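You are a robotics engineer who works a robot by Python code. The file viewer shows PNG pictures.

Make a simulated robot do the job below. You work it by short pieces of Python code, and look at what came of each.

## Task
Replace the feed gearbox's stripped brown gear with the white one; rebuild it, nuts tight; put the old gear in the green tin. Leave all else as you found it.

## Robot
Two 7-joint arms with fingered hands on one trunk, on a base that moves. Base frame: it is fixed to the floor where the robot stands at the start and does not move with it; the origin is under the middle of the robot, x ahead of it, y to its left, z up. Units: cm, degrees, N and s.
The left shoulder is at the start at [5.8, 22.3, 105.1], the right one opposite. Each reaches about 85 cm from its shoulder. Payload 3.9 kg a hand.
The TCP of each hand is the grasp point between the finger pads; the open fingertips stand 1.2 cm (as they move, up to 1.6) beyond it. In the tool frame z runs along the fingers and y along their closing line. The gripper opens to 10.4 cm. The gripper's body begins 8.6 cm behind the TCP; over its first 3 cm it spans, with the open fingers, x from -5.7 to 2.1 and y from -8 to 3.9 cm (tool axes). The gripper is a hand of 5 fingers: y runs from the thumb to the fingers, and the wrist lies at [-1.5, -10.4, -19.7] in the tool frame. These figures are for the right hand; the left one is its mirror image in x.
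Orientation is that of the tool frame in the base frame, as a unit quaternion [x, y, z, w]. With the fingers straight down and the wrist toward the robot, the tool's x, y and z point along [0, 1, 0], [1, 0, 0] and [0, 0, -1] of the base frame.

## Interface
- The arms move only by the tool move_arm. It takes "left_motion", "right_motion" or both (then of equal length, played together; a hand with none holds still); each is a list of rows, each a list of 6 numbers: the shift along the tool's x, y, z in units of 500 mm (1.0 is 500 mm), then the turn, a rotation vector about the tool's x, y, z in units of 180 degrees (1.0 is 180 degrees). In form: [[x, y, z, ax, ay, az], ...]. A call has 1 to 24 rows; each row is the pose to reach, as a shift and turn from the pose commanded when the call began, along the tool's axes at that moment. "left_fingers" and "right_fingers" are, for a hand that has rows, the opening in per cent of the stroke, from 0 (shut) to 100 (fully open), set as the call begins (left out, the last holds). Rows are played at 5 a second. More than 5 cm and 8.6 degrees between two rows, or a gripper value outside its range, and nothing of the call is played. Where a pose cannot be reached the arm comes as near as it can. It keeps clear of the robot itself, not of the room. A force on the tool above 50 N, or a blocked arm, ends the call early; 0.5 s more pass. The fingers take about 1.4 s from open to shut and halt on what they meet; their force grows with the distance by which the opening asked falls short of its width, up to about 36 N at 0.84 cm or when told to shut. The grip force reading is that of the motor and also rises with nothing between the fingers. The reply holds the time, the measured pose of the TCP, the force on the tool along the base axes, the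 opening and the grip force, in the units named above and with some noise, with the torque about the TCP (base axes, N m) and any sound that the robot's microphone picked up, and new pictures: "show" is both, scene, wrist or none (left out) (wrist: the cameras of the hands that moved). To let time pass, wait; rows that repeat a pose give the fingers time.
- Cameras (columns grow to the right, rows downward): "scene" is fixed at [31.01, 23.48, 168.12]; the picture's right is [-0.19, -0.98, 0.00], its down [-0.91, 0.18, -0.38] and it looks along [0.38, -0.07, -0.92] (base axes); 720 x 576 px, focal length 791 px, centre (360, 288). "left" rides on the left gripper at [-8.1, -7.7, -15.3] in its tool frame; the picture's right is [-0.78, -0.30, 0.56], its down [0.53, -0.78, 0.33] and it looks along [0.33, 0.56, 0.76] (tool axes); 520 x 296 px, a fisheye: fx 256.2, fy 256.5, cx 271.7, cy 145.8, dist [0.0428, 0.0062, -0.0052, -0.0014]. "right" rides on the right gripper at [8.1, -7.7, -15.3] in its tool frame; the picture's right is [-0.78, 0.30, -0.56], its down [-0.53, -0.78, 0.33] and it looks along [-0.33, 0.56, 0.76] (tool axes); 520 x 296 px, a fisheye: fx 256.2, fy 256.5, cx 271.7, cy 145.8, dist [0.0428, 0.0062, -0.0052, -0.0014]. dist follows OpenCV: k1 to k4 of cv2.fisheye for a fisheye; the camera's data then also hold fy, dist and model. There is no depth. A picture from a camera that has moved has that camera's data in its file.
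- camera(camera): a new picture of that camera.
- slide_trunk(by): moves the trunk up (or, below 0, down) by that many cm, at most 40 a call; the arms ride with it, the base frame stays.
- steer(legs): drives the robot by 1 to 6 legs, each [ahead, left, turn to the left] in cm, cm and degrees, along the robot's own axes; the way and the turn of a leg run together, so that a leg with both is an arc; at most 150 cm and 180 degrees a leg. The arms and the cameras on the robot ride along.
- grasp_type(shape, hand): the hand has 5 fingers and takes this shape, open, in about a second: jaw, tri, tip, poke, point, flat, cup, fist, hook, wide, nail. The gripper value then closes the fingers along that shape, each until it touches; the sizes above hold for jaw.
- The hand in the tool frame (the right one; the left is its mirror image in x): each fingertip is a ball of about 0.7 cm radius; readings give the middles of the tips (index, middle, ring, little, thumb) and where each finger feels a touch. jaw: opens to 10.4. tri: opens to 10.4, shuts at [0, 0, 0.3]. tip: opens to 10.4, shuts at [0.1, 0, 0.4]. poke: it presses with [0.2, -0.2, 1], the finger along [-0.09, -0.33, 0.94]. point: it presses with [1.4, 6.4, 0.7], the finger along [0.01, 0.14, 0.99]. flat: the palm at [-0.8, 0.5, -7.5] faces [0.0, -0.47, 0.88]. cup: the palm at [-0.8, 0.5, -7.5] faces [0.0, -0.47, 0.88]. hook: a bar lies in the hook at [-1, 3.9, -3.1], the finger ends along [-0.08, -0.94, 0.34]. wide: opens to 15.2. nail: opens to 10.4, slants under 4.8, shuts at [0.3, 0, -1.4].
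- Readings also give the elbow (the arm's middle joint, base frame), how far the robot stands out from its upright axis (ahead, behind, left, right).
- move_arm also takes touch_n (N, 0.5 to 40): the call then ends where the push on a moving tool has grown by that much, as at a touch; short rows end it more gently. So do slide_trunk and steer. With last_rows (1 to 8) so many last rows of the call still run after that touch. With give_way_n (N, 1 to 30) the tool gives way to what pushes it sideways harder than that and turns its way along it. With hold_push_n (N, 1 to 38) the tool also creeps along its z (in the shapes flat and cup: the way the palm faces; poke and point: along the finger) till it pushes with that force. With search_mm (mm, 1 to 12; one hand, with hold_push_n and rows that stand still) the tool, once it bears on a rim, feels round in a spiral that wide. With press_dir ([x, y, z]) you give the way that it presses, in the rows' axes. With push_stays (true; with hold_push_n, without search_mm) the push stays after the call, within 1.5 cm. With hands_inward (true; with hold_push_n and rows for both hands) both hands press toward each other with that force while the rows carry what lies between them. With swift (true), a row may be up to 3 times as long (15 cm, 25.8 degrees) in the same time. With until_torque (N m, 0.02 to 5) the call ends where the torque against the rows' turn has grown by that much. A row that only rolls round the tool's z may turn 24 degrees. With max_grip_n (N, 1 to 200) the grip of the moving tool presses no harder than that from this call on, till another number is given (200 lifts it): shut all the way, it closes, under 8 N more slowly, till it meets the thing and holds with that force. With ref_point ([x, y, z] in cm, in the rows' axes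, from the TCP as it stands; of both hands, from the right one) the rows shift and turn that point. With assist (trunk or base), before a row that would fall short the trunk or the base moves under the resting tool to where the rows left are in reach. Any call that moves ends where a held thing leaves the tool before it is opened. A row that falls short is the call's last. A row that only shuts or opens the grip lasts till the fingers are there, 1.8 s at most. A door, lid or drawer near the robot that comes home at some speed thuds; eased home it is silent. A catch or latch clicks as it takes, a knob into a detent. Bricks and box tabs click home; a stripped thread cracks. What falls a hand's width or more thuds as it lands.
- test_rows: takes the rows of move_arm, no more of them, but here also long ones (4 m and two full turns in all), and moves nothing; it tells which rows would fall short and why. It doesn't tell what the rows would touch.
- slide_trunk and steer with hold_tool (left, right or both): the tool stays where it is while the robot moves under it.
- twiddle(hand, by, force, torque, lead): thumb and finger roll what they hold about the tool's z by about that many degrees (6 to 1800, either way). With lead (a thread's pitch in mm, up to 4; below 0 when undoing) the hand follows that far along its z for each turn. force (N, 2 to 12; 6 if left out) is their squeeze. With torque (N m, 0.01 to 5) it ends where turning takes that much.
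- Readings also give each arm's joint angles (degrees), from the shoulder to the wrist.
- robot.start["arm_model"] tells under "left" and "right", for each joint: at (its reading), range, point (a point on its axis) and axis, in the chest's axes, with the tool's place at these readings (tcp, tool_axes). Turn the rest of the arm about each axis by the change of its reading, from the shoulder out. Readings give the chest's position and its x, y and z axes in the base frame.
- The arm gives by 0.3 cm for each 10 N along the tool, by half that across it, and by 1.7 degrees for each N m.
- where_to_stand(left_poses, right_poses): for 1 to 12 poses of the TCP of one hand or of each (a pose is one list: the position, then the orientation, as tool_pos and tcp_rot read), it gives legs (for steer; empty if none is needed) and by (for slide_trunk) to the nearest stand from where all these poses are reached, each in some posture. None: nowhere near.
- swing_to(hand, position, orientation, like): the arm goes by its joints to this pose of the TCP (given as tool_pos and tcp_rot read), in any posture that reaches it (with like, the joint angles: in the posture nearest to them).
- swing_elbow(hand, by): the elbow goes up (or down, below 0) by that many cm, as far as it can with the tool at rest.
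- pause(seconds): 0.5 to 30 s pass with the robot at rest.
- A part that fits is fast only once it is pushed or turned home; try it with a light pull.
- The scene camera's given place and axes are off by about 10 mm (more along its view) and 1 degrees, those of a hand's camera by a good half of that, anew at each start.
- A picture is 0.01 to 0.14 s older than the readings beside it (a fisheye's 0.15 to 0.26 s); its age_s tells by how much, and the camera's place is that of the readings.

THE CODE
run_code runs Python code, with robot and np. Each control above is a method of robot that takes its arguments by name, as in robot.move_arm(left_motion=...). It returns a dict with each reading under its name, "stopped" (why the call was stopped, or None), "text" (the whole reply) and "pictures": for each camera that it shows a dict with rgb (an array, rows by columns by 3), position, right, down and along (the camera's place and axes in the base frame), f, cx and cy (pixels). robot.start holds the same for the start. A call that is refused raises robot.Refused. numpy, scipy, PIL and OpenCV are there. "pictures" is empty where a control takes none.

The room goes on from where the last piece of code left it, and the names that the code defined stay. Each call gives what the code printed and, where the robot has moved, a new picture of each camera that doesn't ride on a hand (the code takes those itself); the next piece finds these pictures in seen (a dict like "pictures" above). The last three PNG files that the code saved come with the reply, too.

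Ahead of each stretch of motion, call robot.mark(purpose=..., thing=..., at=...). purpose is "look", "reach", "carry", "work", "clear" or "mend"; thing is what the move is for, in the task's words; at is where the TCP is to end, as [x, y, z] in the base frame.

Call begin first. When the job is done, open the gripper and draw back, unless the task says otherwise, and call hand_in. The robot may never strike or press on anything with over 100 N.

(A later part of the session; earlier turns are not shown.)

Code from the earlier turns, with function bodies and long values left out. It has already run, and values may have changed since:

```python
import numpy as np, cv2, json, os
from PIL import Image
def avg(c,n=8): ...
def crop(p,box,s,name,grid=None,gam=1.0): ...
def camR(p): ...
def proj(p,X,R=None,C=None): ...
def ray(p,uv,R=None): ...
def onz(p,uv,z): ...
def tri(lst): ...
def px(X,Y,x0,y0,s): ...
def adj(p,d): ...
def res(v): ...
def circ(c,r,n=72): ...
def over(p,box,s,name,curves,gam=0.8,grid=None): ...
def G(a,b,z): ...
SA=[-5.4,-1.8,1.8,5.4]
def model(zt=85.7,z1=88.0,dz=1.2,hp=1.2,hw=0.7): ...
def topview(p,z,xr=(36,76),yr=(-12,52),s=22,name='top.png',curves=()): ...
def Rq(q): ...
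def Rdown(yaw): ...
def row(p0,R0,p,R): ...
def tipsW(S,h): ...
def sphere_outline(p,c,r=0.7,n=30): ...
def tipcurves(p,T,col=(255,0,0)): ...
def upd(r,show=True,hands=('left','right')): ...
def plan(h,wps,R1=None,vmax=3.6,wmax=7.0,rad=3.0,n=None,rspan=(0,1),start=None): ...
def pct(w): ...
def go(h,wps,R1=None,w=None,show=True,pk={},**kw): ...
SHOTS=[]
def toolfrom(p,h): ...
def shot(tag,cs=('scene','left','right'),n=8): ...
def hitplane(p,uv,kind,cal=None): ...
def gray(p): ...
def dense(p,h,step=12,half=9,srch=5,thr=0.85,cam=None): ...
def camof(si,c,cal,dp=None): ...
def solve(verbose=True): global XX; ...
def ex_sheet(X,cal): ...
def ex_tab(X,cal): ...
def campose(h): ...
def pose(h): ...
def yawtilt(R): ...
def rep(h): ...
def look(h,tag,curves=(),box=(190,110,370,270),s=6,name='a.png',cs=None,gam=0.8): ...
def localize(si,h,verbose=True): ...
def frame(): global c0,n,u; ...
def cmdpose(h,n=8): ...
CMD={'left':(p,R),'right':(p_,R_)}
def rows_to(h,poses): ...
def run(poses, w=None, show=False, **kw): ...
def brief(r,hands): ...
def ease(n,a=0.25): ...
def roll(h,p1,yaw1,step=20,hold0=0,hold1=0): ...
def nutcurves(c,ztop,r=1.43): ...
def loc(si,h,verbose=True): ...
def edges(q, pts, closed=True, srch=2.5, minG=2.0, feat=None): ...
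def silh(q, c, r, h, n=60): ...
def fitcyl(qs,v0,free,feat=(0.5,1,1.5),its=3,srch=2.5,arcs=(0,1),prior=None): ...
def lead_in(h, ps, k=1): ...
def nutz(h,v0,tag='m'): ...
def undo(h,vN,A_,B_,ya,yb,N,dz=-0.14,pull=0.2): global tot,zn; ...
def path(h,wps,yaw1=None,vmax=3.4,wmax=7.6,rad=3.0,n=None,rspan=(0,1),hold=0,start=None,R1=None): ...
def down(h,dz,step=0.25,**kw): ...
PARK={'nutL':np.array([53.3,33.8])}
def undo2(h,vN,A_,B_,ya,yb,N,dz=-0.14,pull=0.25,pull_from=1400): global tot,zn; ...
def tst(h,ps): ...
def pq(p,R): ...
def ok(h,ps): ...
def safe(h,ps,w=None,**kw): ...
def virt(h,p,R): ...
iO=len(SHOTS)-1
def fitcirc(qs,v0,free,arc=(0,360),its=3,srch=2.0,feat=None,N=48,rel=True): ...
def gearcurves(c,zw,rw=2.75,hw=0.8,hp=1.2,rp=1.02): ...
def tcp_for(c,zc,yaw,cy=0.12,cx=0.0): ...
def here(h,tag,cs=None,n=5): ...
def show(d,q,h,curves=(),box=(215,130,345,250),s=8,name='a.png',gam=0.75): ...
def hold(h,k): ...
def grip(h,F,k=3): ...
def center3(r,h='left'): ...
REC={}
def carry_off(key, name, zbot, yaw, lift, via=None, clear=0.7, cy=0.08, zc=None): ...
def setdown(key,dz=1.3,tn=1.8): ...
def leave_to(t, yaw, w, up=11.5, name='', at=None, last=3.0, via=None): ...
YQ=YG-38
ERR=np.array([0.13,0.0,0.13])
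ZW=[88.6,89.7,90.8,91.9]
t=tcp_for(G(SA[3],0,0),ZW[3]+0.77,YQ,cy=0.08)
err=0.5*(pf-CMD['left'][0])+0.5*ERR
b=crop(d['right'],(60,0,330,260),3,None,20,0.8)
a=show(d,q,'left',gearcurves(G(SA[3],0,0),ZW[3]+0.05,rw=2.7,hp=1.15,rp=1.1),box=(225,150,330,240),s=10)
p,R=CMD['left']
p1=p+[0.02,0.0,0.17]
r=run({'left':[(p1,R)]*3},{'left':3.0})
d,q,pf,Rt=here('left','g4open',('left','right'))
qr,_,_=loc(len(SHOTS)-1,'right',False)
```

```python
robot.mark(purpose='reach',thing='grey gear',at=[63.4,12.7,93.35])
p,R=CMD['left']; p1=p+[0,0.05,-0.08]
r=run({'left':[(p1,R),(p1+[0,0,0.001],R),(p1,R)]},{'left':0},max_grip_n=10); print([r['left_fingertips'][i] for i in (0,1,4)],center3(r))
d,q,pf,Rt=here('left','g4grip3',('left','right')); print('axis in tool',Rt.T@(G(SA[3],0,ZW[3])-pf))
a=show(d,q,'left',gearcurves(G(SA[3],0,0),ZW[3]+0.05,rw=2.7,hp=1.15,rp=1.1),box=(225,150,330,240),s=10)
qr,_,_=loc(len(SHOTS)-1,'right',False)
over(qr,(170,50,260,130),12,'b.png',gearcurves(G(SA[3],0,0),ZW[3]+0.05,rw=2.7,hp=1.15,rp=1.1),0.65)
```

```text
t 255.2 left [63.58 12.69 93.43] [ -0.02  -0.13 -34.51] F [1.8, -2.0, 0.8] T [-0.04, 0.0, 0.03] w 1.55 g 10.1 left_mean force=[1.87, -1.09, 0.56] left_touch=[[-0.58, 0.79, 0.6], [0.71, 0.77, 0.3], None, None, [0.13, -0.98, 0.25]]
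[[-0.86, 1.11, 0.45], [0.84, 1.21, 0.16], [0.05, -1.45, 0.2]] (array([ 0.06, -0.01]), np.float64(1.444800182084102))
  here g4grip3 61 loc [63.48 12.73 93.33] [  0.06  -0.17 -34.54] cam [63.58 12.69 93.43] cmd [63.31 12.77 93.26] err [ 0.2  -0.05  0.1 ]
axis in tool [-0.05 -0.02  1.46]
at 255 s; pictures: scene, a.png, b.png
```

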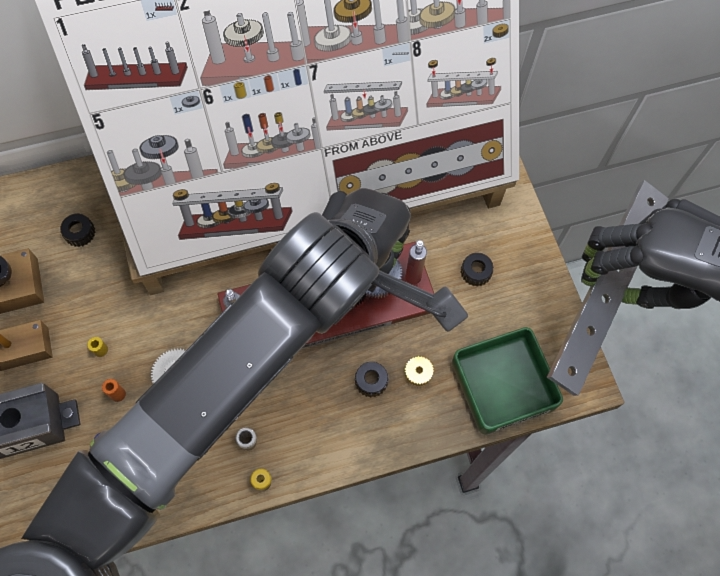

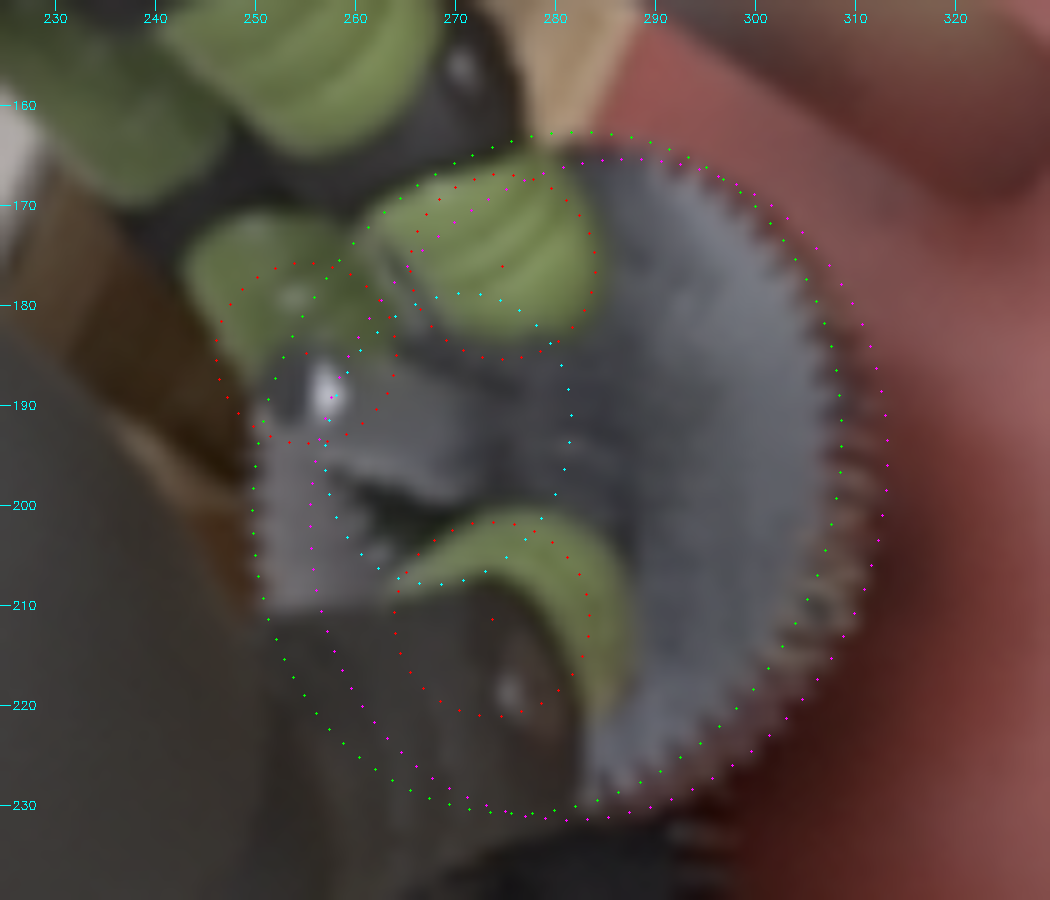

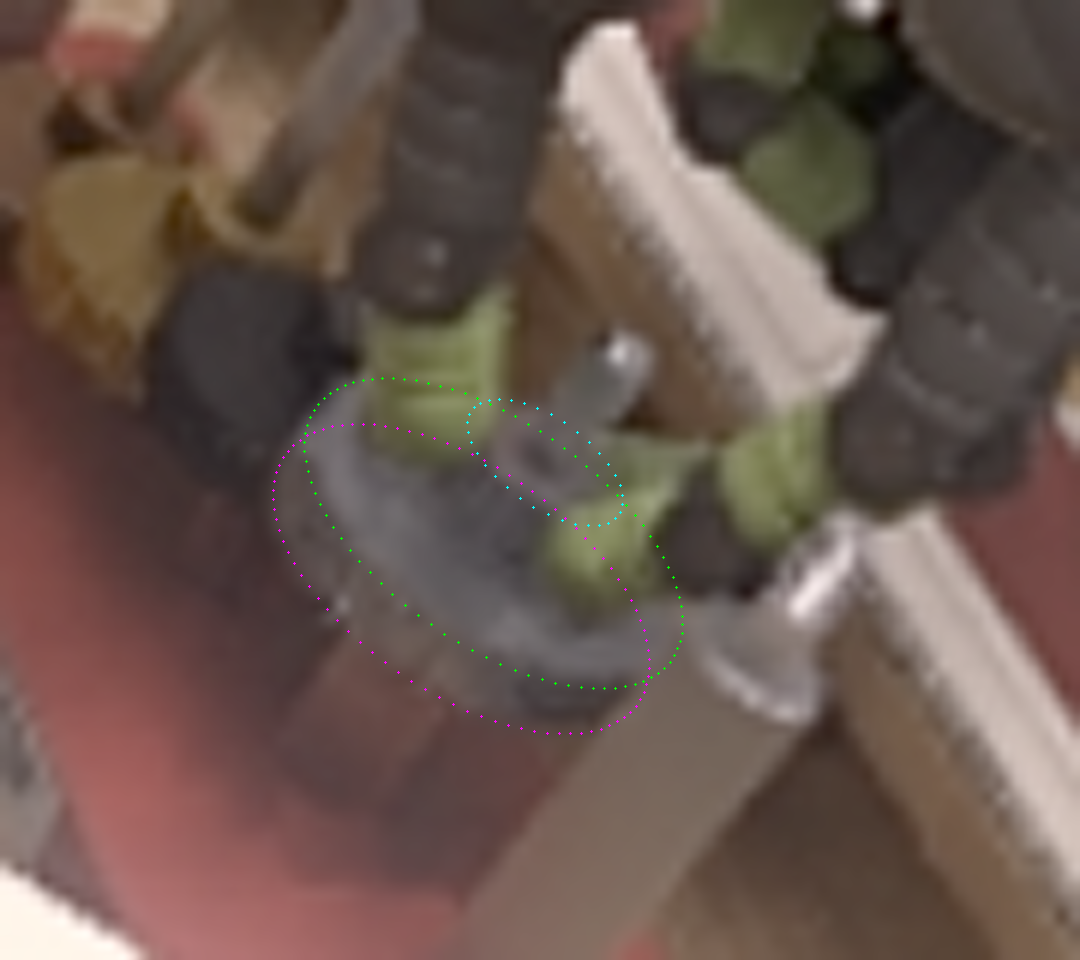

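```python
REC['g4']=dict(cmd=CMD['left'],pf=pf.copy())
robot.mark(purpose='carry',thing='grey gear',at=[47.6,11.8,88.2])
p,R=CMD['left']; p=p+[0.1,-0.06,0]
r=run({'left':[(p+[0,0,z],R) for z in (0.25,0.7,1.3,2.0,2.6,2.9)]}); print([r['left_fingertips'][i] for i in (0,1,4)],center3(r))
d,q,pf2,Rt=here('left','g4up',('left','right')); zw=ZW[3]+0.05+pf2[2]-pf[2]
a=show(d,q,'left',gearcurves(G(SA[3],0,0),zw,rw=2.7,hp=1.15,rp=1.1),box=(225,150,330,240),s=10)
qr,_,_=loc(len(SHOTS)-1,'right',False)
over(qr,(175,35,265,115),12,'b.png',gearcurves(G(SA[3],0,0),zw,rw=2.7,hp=1.15,rp=1.1),0.65)
```

```text
t 256.7 left [63.39 12.81 96.3 ] [  0.13  -0.03 -34.5 ] F [1.7, -0.3, -1.3] T [0.01, -0.01, 0.04] w 1.51 g 9.5 left_touch=[[-0.6, 0.54, 0.46], [0.72, 0.75, 0.31], None, None, [0.08, -1.03, 0.12]]
[[-0.9, 0.97, 0.47], [0.84, 1.21, 0.16], [0.05, -1.45, 0.2]] (array([ 0.12, -0.02]), np.float64(1.4273188485804675))
  here g4up 62 loc [63.49 12.67 96.07] [  0.1   -0.09 -34.52] cam [63.39 12.81 96.3 ] cmd [63.41 12.71 96.16] err [ 0.05  0.   -0.02]
at 257 s; pictures: scene, a.png, b.png
```

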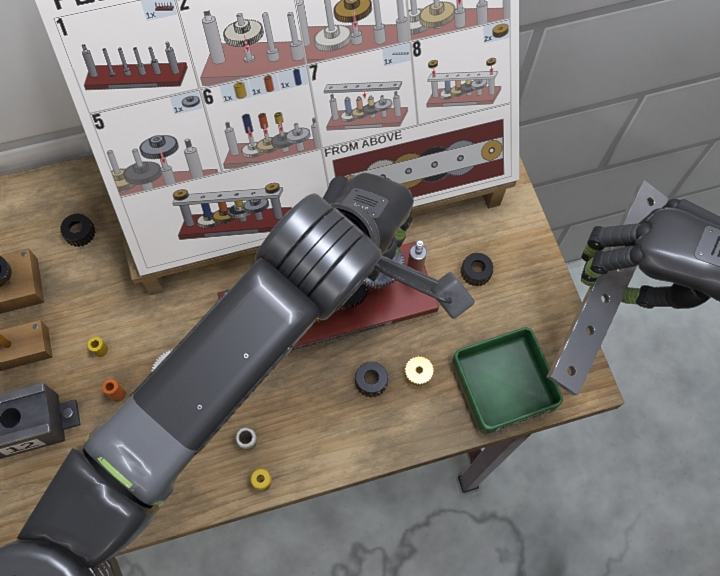

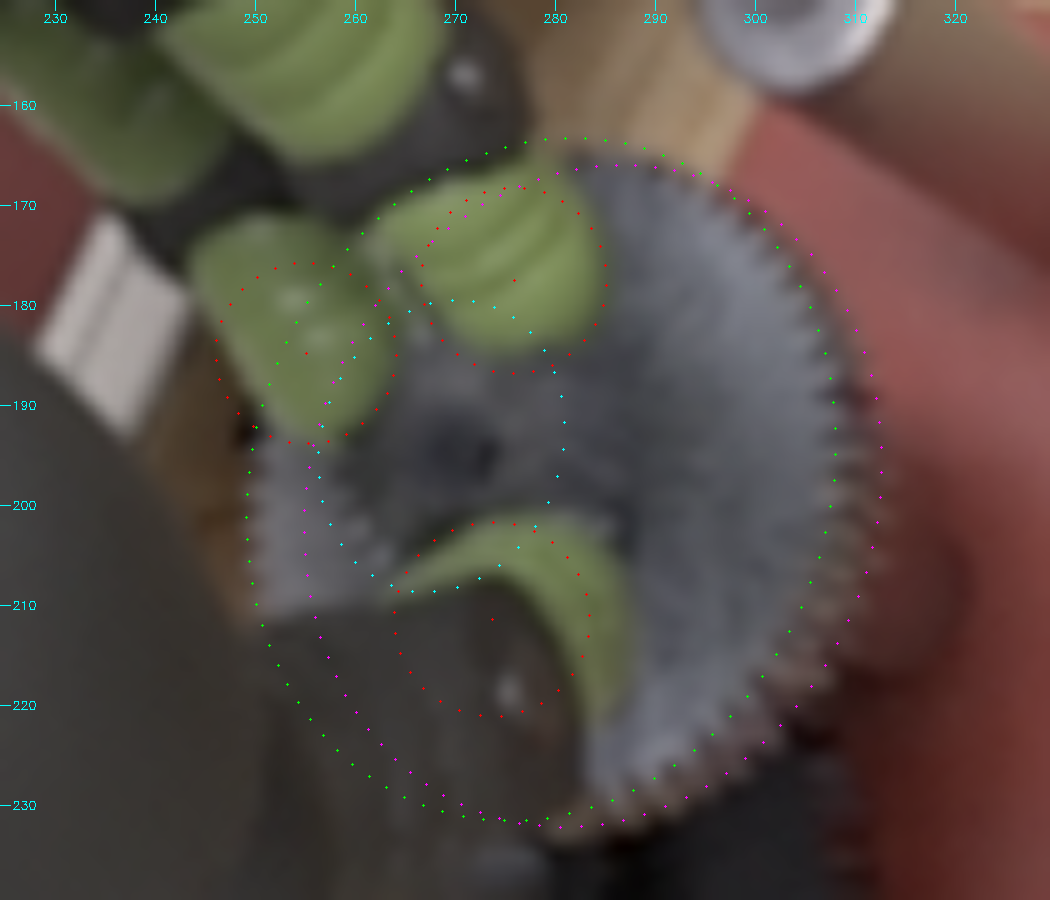

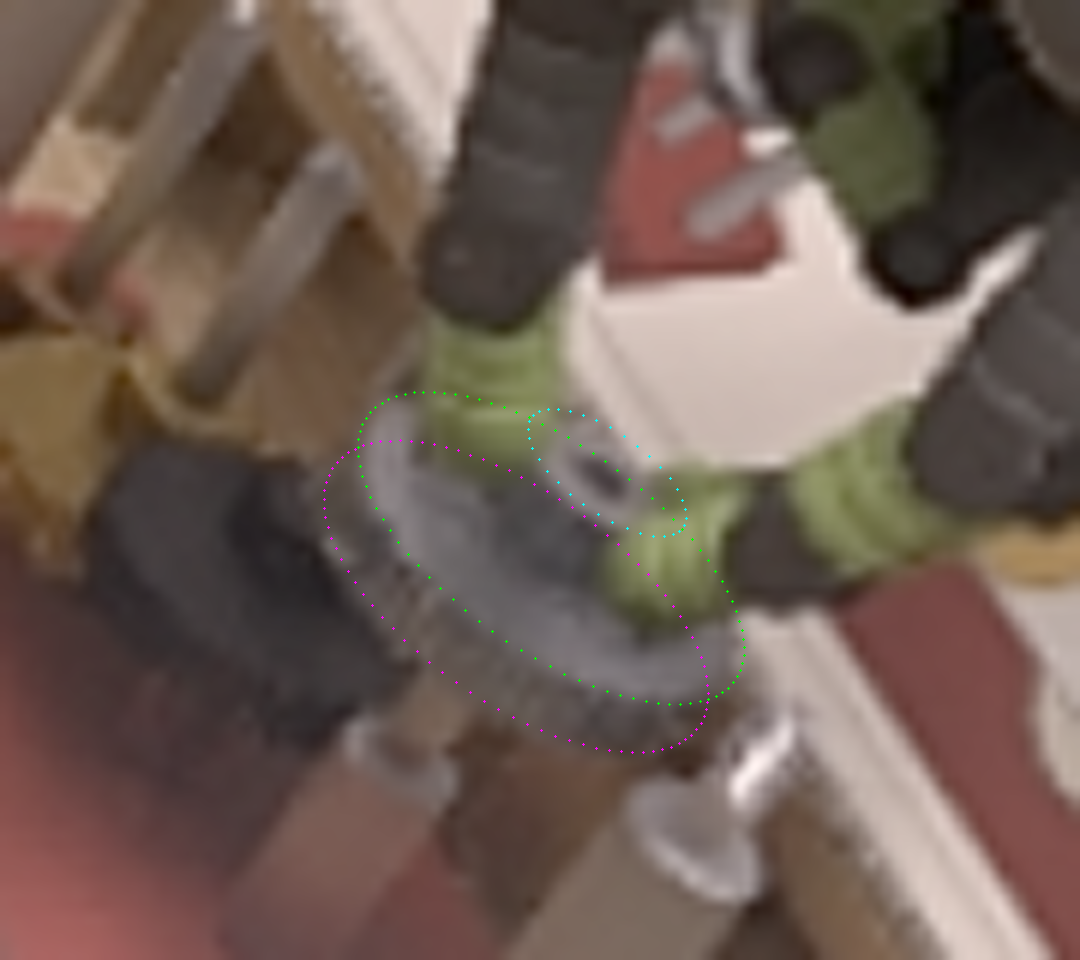

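```python
def carry2(key,name,ztcp,yaw,lift,clear=0.6,cy=0.0,rise=1.2):
    h='left'; p,R=CMD[h]
    tgt=np.array([*PARK[key],ztcp])-Rdown(yaw)@[0,cy,0]
    robot.mark(purpose='carry',thing=name,at=[float(x) for x in tgt])
    nl=int(np.ceil(lift/0.85)); ps=[(p+[0,0,lift*f],R) for f in np.linspace(0,1,nl+1)[1:]**1.25]
    top=ps[-1][0]
    wps=[top+[0,0,rise+1.5],np.array([tgt[0],tgt[1],top[2]+rise-1]),tgt+[0,0,clear]]
    rest=path(h,wps,yaw,start=ps[-1],rad=3.5,vmax=3.0,rspan=(0.1,0.7))
    if len(ps)+len(rest)>24: rest=path(h,wps,yaw,start=ps[-1],rad=3.5,n=24-len(ps),rspan=(0.1,0.7))
    return safe(h,ps+rest)
r=carry2('g4','grey gear',88.1,YQ,1.3)
d,q,pf2,Rt=here('left','g4over',('scene','left'))
c=pf2+Rt@[0.0,0.0,1.41]
show(d,q,'left',gearcurves(c,c[2],rw=2.7,hp=1.15,rp=1.1),box=(225,150,330,240),s=10)
```

```text
t 259.8 left [47.61 11.71 88.73] [ -0.02  -0.01 -34.53] F [-0.5, -0.5, -1.2] T [-0.01, 0.01, 0.01] w 1.42 g 9.7 left_touch=[[-0.56, 0.51, 0.32], [0.65, 0.66, 0.41], None, None, [0.07, -0.98, 0.25]]
  here g4over 63 loc [47.71 11.77 88.93] [  0.1   -0.18 -34.51] cam [47.61 11.71 88.73] cmd [47.6 11.8 88.7] err [ 0.08 -0.05  0.17]
at 260 s; pictures: scene, a.png
```

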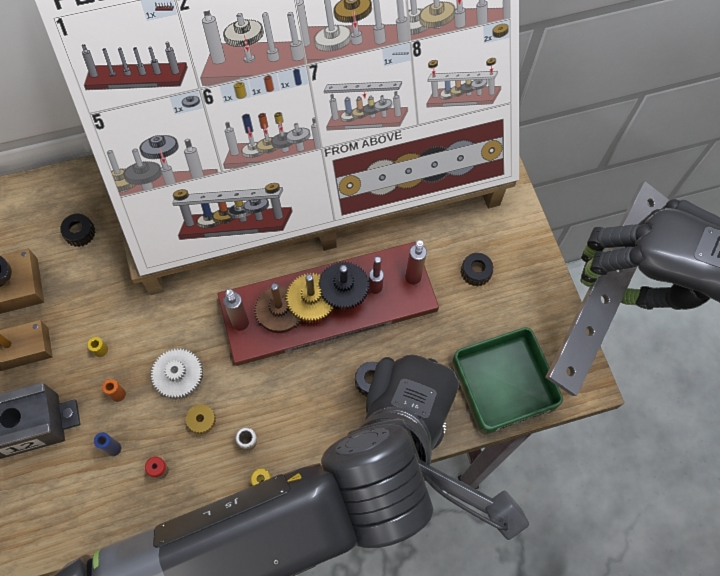

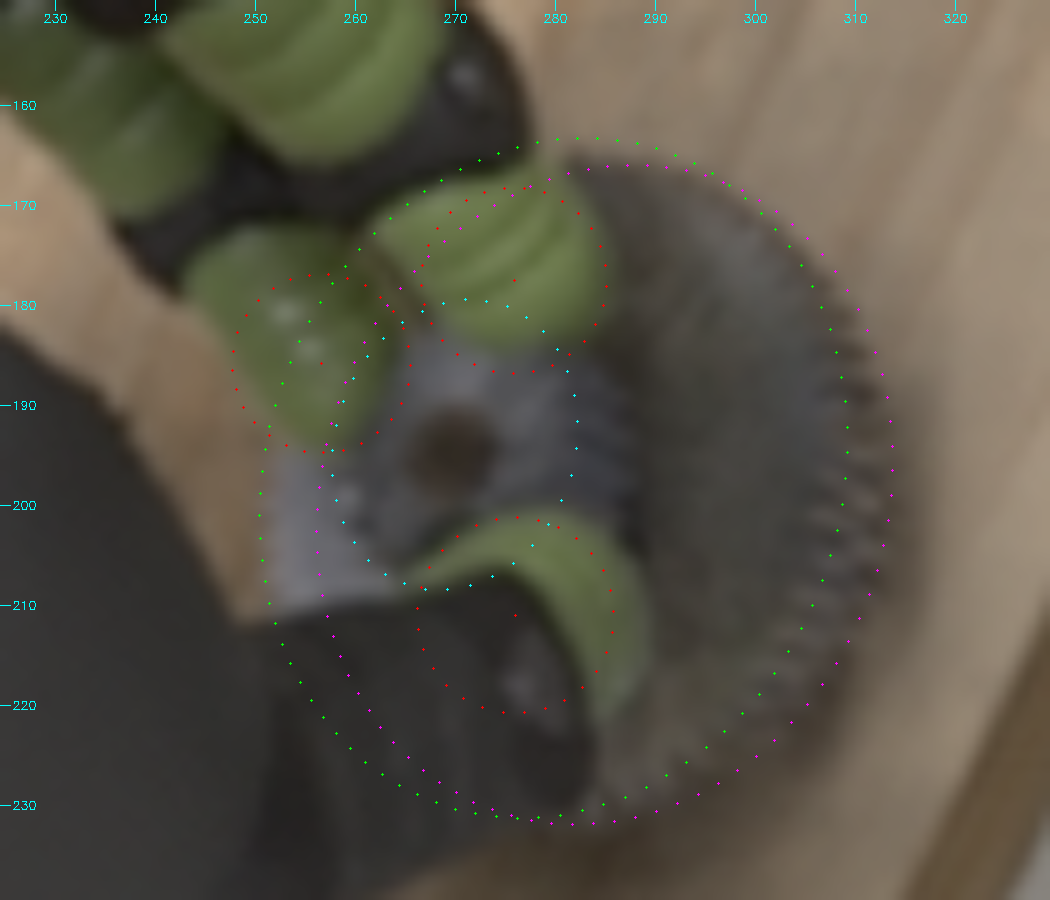

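```python
r=setdown('g4',dz=1.2); assert r['stopped']
ZW=[88.65,89.75,90.85,91.95]
def gear_t(c,zw,yaw): return np.array([c[0],c[1],zw+1.40])-Rdown(yaw)@[0,-0.02,0]
t=gear_t(G(SA[2],0,0),ZW[2],YQ)
r=leave_to(t-ERR,YQ,3.0,up=10,name='black gear',last=3.6)
d,q,pf,Rt=here('left','aboveG3',('scene','left','right'))
qr,_,_=loc(len(SHOTS)-1,'right',False)
cs=gearcurves(G(SA[2],0,0),ZW[2],rw=2.7,hp=1.1,rp=1.1)
show(d,q,'left',cs,box=(240,150,350,250),s=10,gam=0.5)
over(qr,(160,40,250,120),12,'b.png',cs,0.5)
```

```text
t 261.6 left [47.57 11.98 88.2 ] [  0.06  -0.06 -34.41] F [0.2, 1.2, -0.9] T [-0.04, 0.0, 0.02] w 1.39 g 10.0 left_touch=[[-0.67, 0.63, 0.4], [0.65, 0.74, 0.39], None, None, [0.11, -0.98, 0.2]]
    ["stopped in row 6 (left hand): the force on the tool changed by as much as was asked; the commanded pose now lies on the row's line, as far along as the tool got"]
  here g4_set 64 loc [47.64 11.82 88.18] [  0.1   -0.1  -34.53] cam [47.57 11.98 88.2 ] cmd [47.61 11.74 88.09] err [0.01 0.12 0.1 ]
t 265.2 left [63.36 16.31 95.64] [ -0.05   0.   -34.55] F [-0.1, 0.1, 0.4] T [0.01, 0.04, -0.01] w 2.85 g 0.1
  here aboveG3 65 loc [63.26 16.22 96.05] [  0.01   0.07 -34.64] cam [63.36 16.31 95.64] cmd [63.15 16.28 95.72] err [ 0.14 -0.03  0.21]
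at 265 s; pictures: scene, a.png, b.png
```

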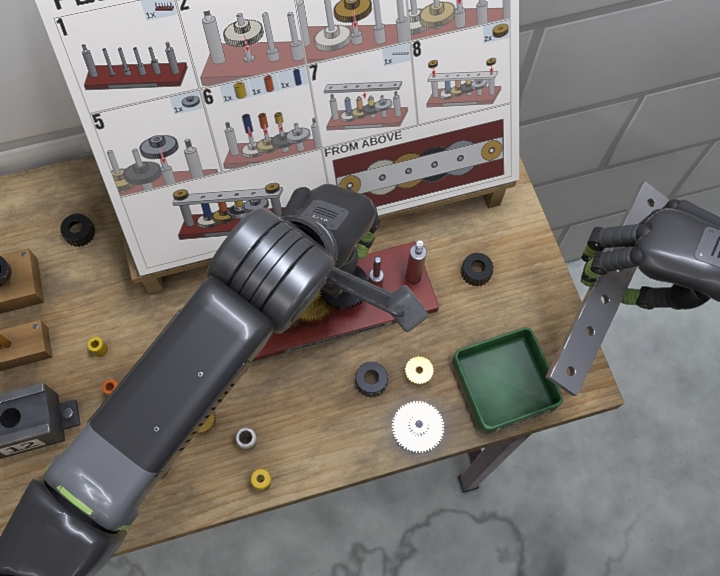

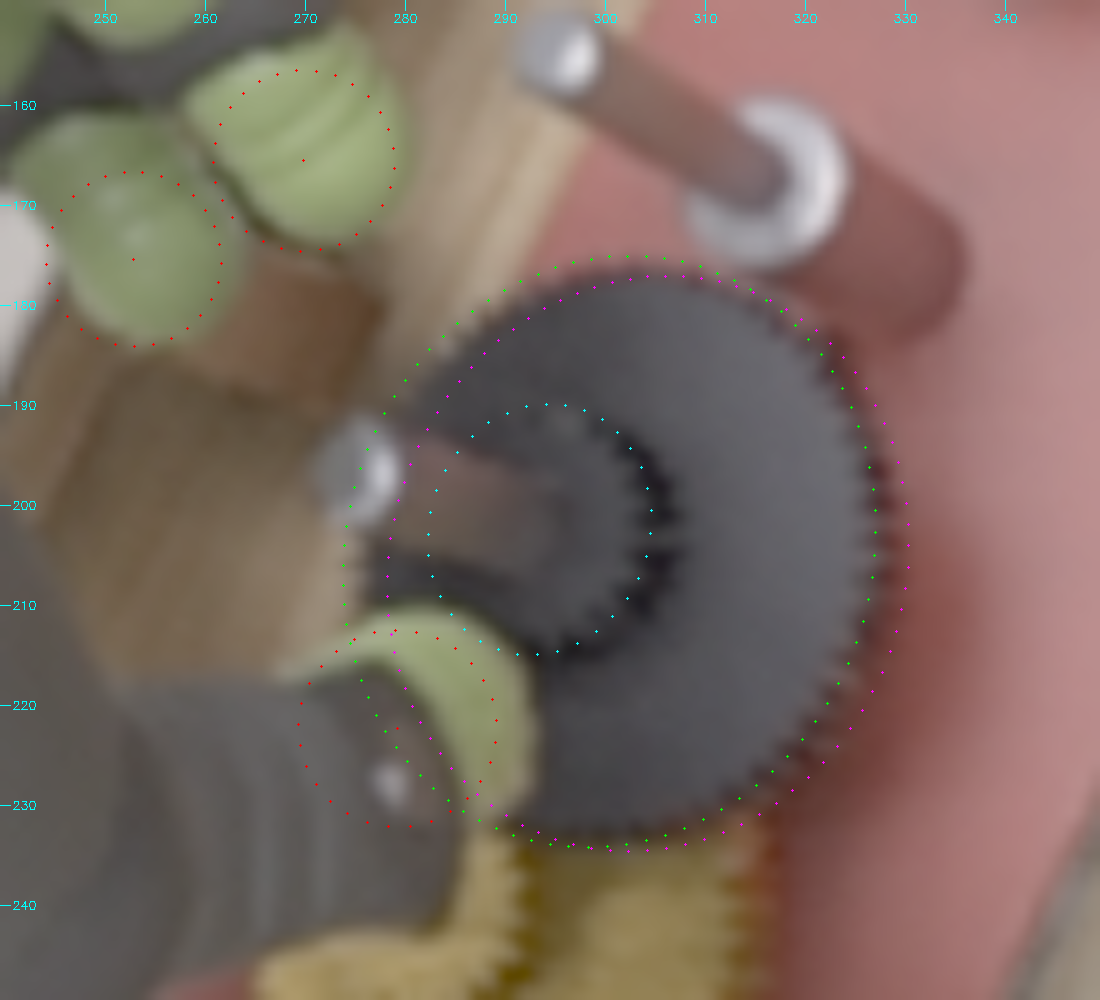

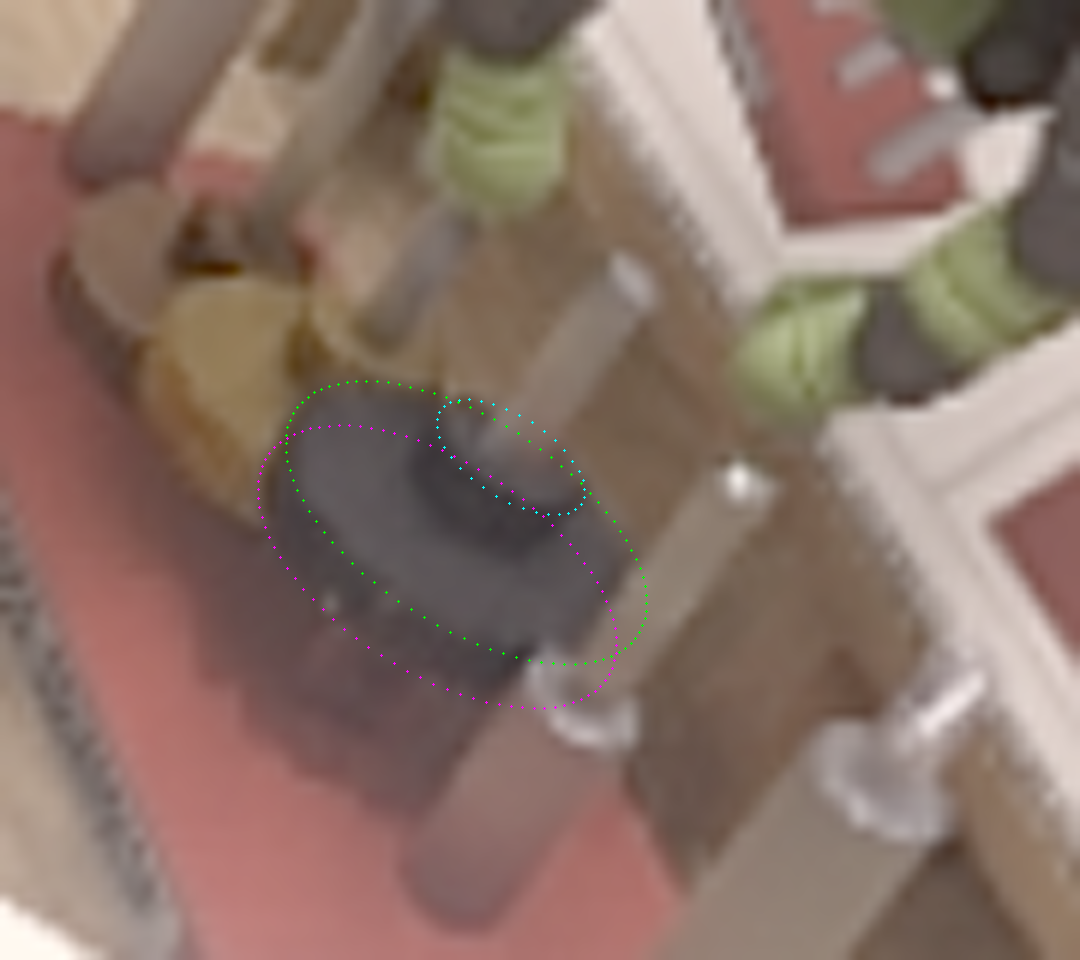

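```python
def gear_down(t,tag,err=None):
    h='left'; err=ERR if err is None else err
    r=safe(h,path(h,[t-err],vmax=1.3,hold=2))
    d,q,pf_,Rt=here(h,tag); dz=pf_[2]-t[2]; print('  off',pf_-t)
    return r,d,q,pf_,Rt
def gear_close(t,pf_,r,F=10):
    h='left'; p,R=CMD[h]; e=t-pf_; touch=any(x is not None for x in (r.get('left_touch') or []))
    Fz=r.get('left_mean force',r['left_force'])[2]
    sh=np.array([e[0],e[1],0])*0.9
    if touch and Fz>0.8: sh[2]=0.1+0.04*Fz
    elif not touch and e[2]<-0.05: sh[2]=e[2]
    elif touch: sh[2]=0.06
    print('  shift',sh)
    ps=[(p+sh,R),(p+sh+[0,0,0.001],R),(p+sh,R)]
    if touch: run({h:ps[:2]}); ps=hold(h,3)
    r=run({h:ps},{h:0},max_grip_n=F); print('  tips',[r['left_fingertips'][i] for i in (0,1,4)],center3(r)); return r
r,d,q,pf,Rt=gear_down(t,'g3down')
r=gear_close(t,pf,r)
d,q,pf,Rt=here('left','g3grip'); print('axis in tool',Rt.T@(G(SA[2],0,ZW[2])-pf))
a=show(d,q,'left',gearcurves(G(SA[2],0,0),ZW[2],rw=2.7,hp=1.1,rp=1.1),box=(225,150,330,240),s=10,gam=0.5)
```

```text
t 266.5 left [63.42 16.28 92.21] [  0.14  -0.26 -34.52] F [0.8, 0.6, 2.7] T [-0.01, -0.07, 0.0] w 2.88 g 0.0 left_mean force=[0.4, 0.19, 1.9] left_touch=[None, [1.2, 1.96, 1.19], None, None, [0.1, -2.3, 1.1]]
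  here g3down 66 loc [63.34 16.33 92.23] [  0.08  -0.21 -34.55] cam [63.42 16.28 92.21] cmd [63.15 16.28 92.12] err [0.22 0.04 0.11]
  off [ 0.09  0.04 -0.02]
  shift [-0.08 -0.04  0.18]
t 267.1 left [63.27 16.27 92.29] [  0.11  -0.02 -34.56] F [0.0, 0.0, -0.7] T [0.0, -0.01, 0.0] w 3.17 g 0.0
t 269.0 left [63.29 16.26 92.33] [  0.09  -0.06 -34.54] F [0.4, -0.5, 0.5] T [0.01, 0.02, -0.01] w 0.94 g 6.7 left_mean force=[0.03, -0.41, 0.25] left_touch=[[-0.58, 0.61, 0.45], [0.76, 0.8, 0.35], None, None, [0.11, -0.89, 0.27]]
  tips [[-0.91, 0.98, 0.41], [0.74, 1.26, 0.36], [-0.02, -1.55, 0.29]] (array([ 0.12, -0.08]), np.float64(1.4768102959433467))
  here g3grip 67 loc [63.22 16.24 92.32] [  0.07  -0.09 -34.55] cam [63.29 16.26 92.33] cmd [63.07 16.24 92.3 ] err [0.17 0.01 0.03]
axis in tool [ 0.04 -0.01  1.48]
at 269 s; pictures: scene, a.png
```

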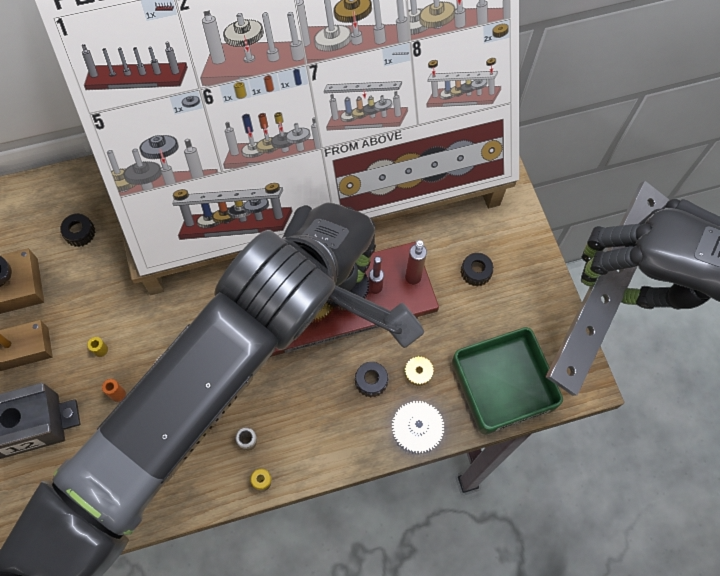

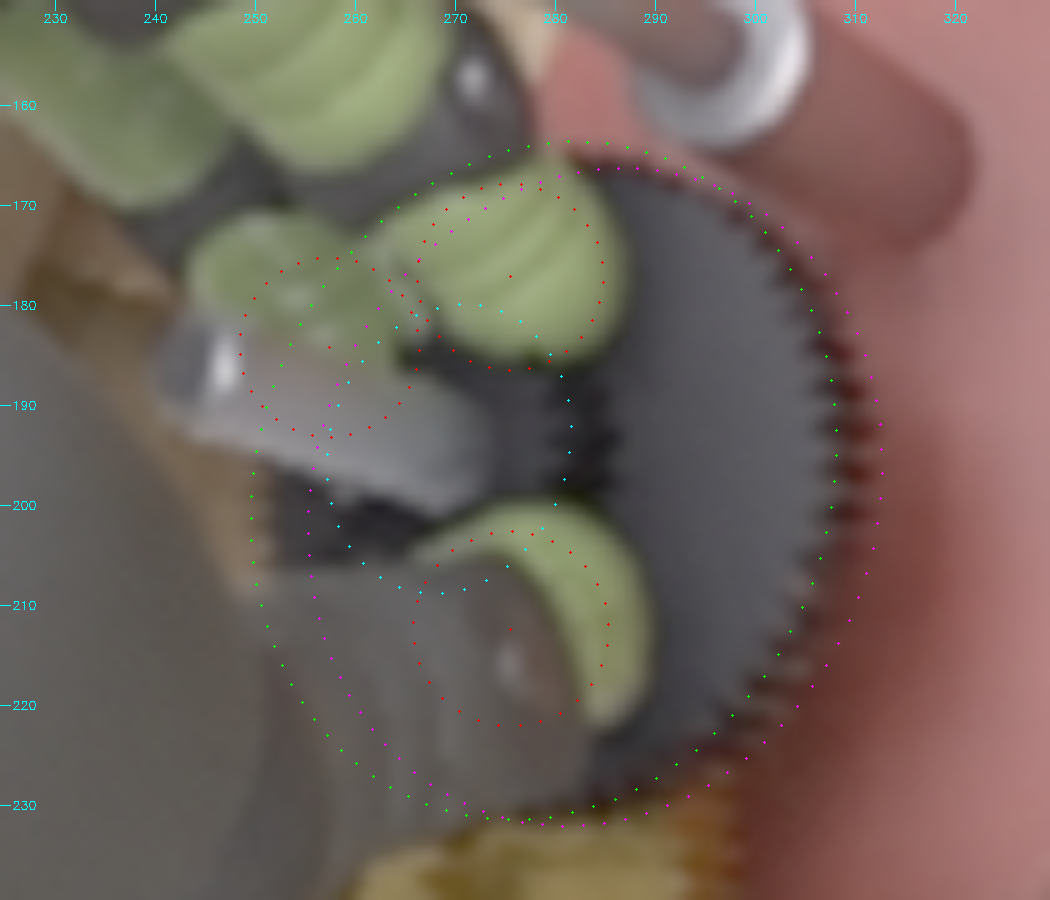

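```python
REC['g3']=dict(cmd=CMD['left'],pf=pf.copy())
r=carry2('g3','black gear',88.1,YQ,5.3)
d,q,pf2,Rt=here('left','g3over',('scene','left'))
c=pf2+Rt@[0.0,0.0,1.48]
show(d,q,'left',gearcurves(c,c[2],rw=2.7,hp=1.1,rp=1.1),box=(225,150,330,240),s=10,gam=0.55)
```

```text
t 273.3 left [47.48 20.23 89.01] [  0.02   0.18 -35.08] F [-0.6, -0.1, -1.4] T [-0.01, -0.02, 0.03] w 1.05 g 10.0 left_touch=[[-0.46, 0.64, 0.43], [0.78, 0.87, 0.27], None, None, [0.1, -0.85, 0.24]]
  here g3over 68 loc [47.34 20.29 88.97] [  0.01   0.17 -34.96] cam [47.48 20.23 89.01] cmd [47.3 20.  88.7] err [0.08 0.27 0.28]
at 273 s; pictures: scene, a.png
```

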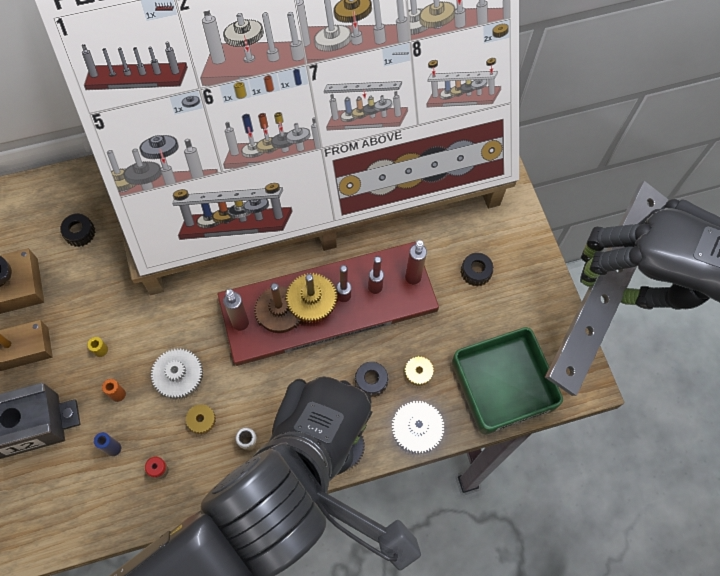

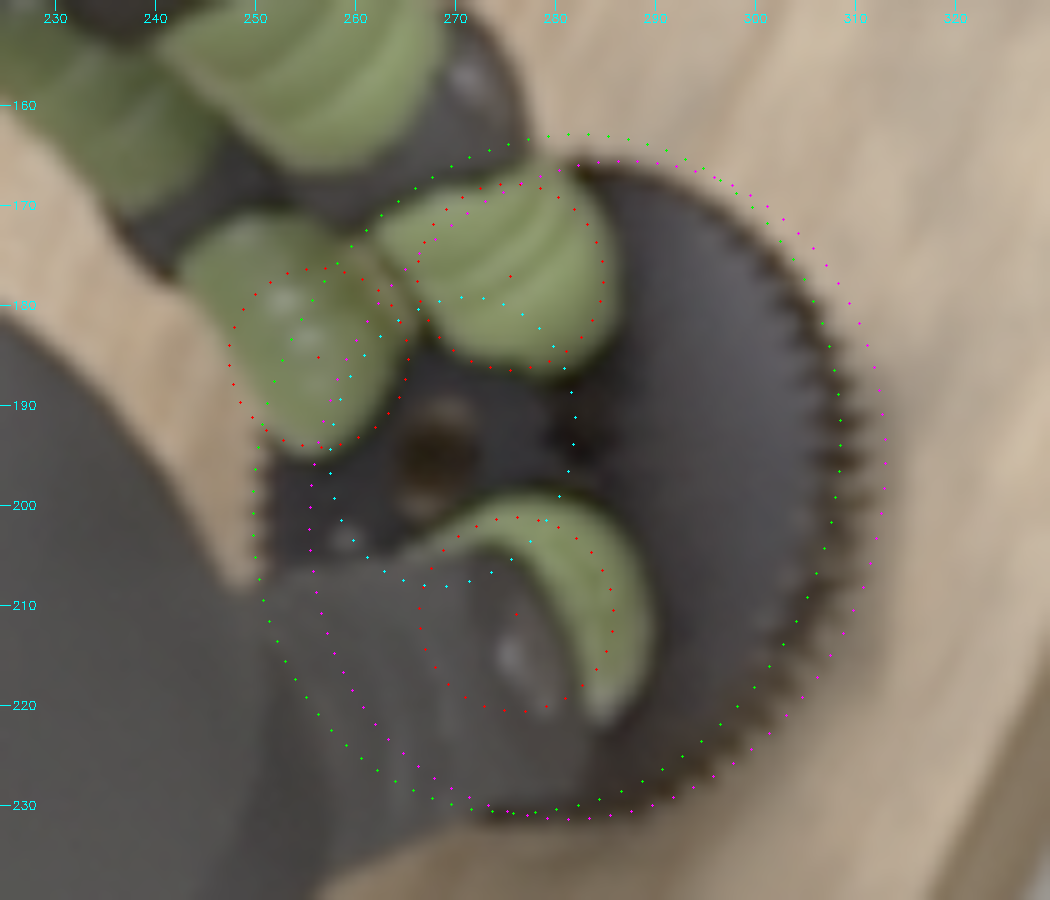

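```python
r=setdown('g3',dz=1.4); assert r['stopped']
def gear_t(c,zw,yaw): return np.array([c[0],c[1],zw+1.47])-Rdown(yaw)@[0,-0.02,0]
ERR=np.array([0.17,0.02,0.13])
t=gear_t(G(SA[1],0,0),ZW[1],YQ)
r=leave_to(t-ERR,YQ,3.0,up=10,name='yellow gear',last=4.8)
r,d,q,pf,Rt=gear_down(t,'g2down')
show(d,q,'left',gearcurves(G(SA[1],0,0),ZW[1],rw=2.7,hp=1.1,rp=1.1),box=(200,130,330,250),s=8,gam=0.7)
d2=shot('g2side',('right',)); crop(d2['right'],(140,0,270,110),9,'b.png',20,0.65)
```

```text
t 275.0 left [47.56 20.18 88.22] [  0.02   0.14 -34.84] F [0.4, 0.7, -1.0] T [0.0, 0.01, -0.04] w 1.05 g 10.1 left_touch=[[-0.53, 0.61, 0.42], [0.66, 0.78, 0.45], None, None, [0.05, -0.87, 0.27]]
    ["stopped in row 6 (left hand): the force on the tool changed by as much as was asked; the commanded pose now lies on the row's line, as far along as the tool got"]
  here g3_set 69 loc [47.47 20.12 88.18] [  0.05   0.17 -34.95] cam [47.56 20.18 88.22] cmd [47.34 19.99 88.08] err [0.15 0.15 0.12]
t 278.9 left [62.94 19.82 95.96] [ -0.01   0.3  -34.91] F [-0.3, -0.4, -0.2] T [0.0, 0.03, 0.0] w 2.87 g 0.1
t 280.5 left [62.87 19.94 91.04] [  0.06   0.22 -34.83] F [-0.3, -0.5, 0.4] T [-0.04, 0.02, 0.01] w 2.88 g 0.0 left_mean force=[0.03, 0.3, 0.36]
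  here g2down 70 loc [62.93 19.9  91.19] [  0.     0.1  -34.99] cam [62.87 19.94 91.04] cmd [62.9  19.85 91.09] err [0.01 0.06 0.06]
  off [-0.16  0.04 -0.07]
at 281 s; pictures: scene, a.png, b.png
```

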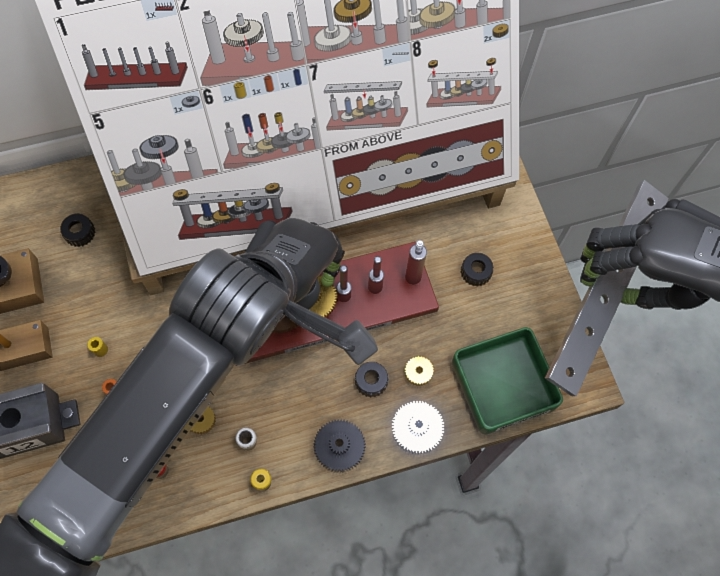

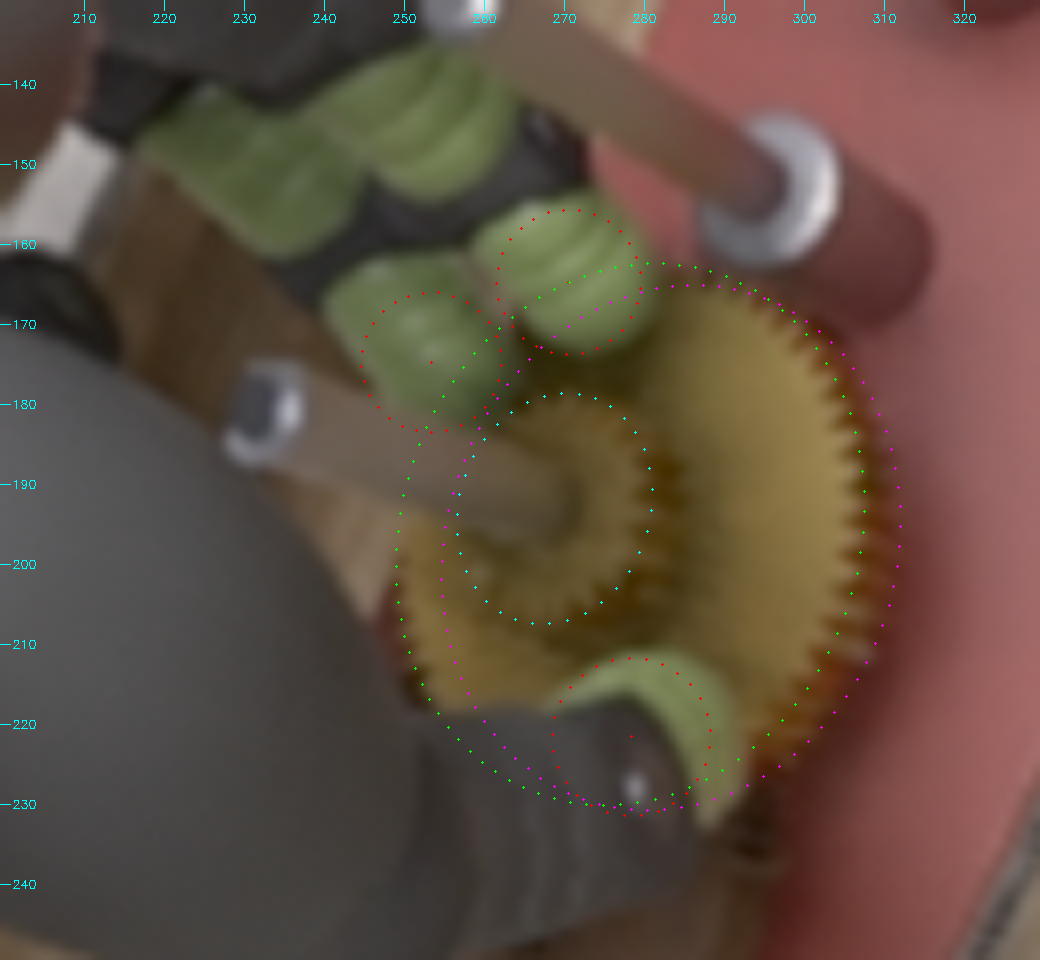

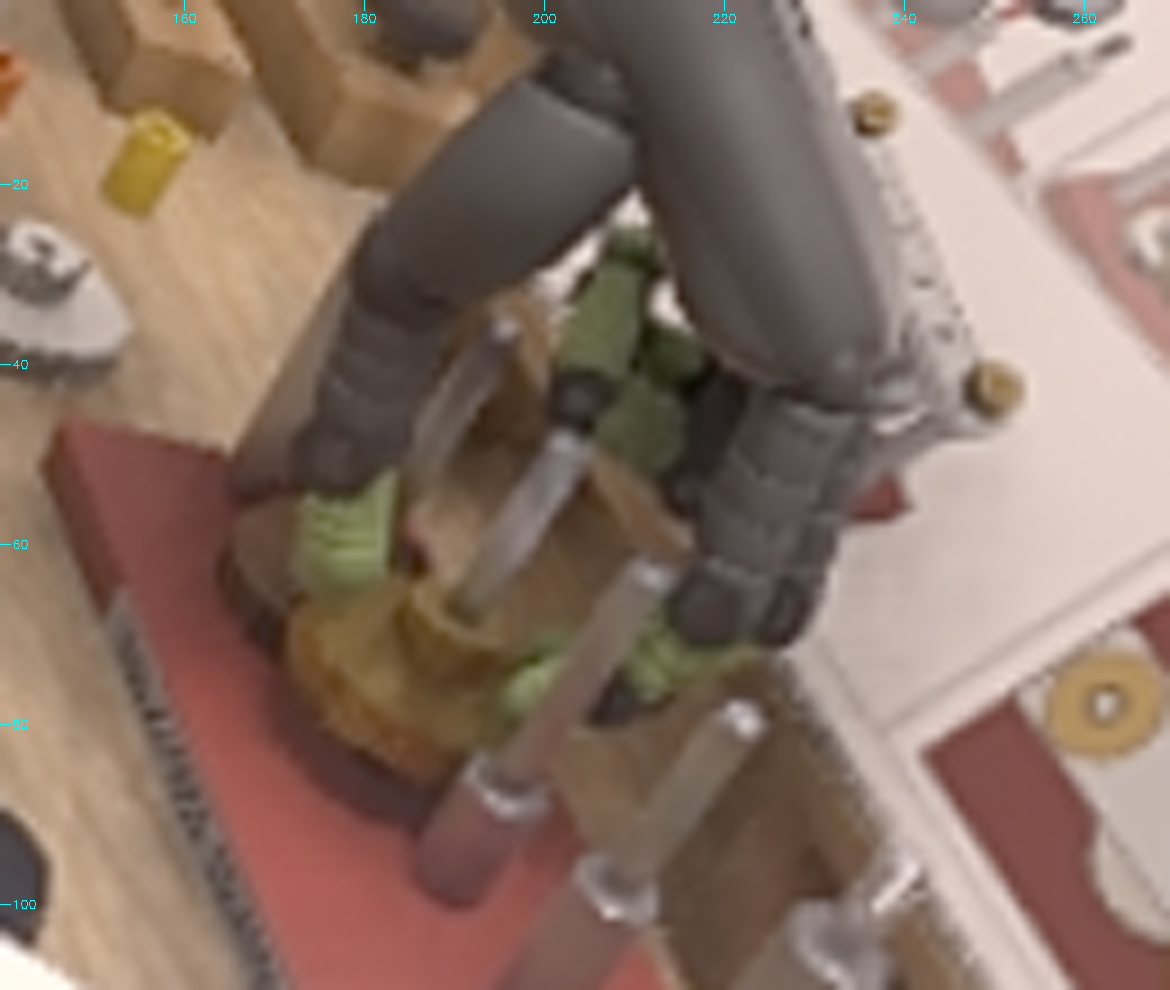

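```python
def good(r):
    T=r.get('left_touch') or [None]*5
    return all(T[i] is not None for i in (0,1,4)) and T[2] is None and T[3] is None and center3(r)[1]<1.62 and max(T[i][2] for i in (0,1,4))<0.75
r=gear_close(t,pf,r)
d,q,pf,Rt=here('left','g2grip'); print('axis in tool',Rt.T@(G(SA[1],0,ZW[1])-pf))
a=show(d,q,'left',gearcurves(G(SA[1],0,0),ZW[1],rw=2.7,hp=1.1,rp=1.1),box=(235,150,325,240),s=8,name='a.png')
assert good(r)
REC['g2']=dict(cmd=CMD['left'],pf=pf.copy())
r=carry2('g2','yellow gear',88.1,YQ,6.4,rise=0.8)
d,q,pf2,Rt=here('left','g2over',('scene','left'))
c=pf2+Rt@[0.0,0.0,1.45]
b=show(d,q,'left',gearcurves(c,c[2],rw=2.7,hp=1.1,rp=1.1),box=(235,150,325,240),s=8,name=None)
Image.fromarray(np.hstack([a,b])).save('a.png')
```

```text
shift [ 0.14 -0.04  0.  ]
t 281.6 left [63.2  19.8  91.16] [  0.07   0.22 -34.99] F [-0.7, 1.6, -0.2] T [0.04, 0.05, 0.05] w 1.11 g 9.8 left_mean force=[0.27, -0.16, 1.27] left_touch=[[-0.66, 0.61, 0.41], [0.7, 0.69, 0.44], None, None, [0.03, -1.19, 0.5]]
  tips [[-0.91, 1.1, 0.39], [0.92, 1.19, 0.44], [-0.01, -1.52, 0.26]] (array([ 0.06, -0.03]), np.float64(1.4913684459723349))
  here g2grip 72 loc [63.14 19.87 91.26] [ -0.02   0.04 -34.96] cam [63.2  19.8  91.16] cmd [63.04 19.81 91.09] err [0.12 0.04 0.14]
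axis in tool [-0.03 -0.1   1.48]
t 286.2 left [54.29 22.78 88.95] [ -0.02   0.19 -34.91] F [0.2, -0.6, -1.8] T [0.0, -0.02, -0.01] w 0.98 g 10.2 left_touch=[[-0.49, 0.68, 0.48], [0.65, 0.84, 0.38], None, None, [0.1, -0.92, 0.31]]
  here g2over 73 loc [54.32 22.75 88.98] [  0.02   0.12 -34.94] cam [54.29 22.78 88.95] cmd [54.2 22.8 88.7] err [ 0.12 -0.04  0.27]
at 286 s; pictures: scene, a.png
```

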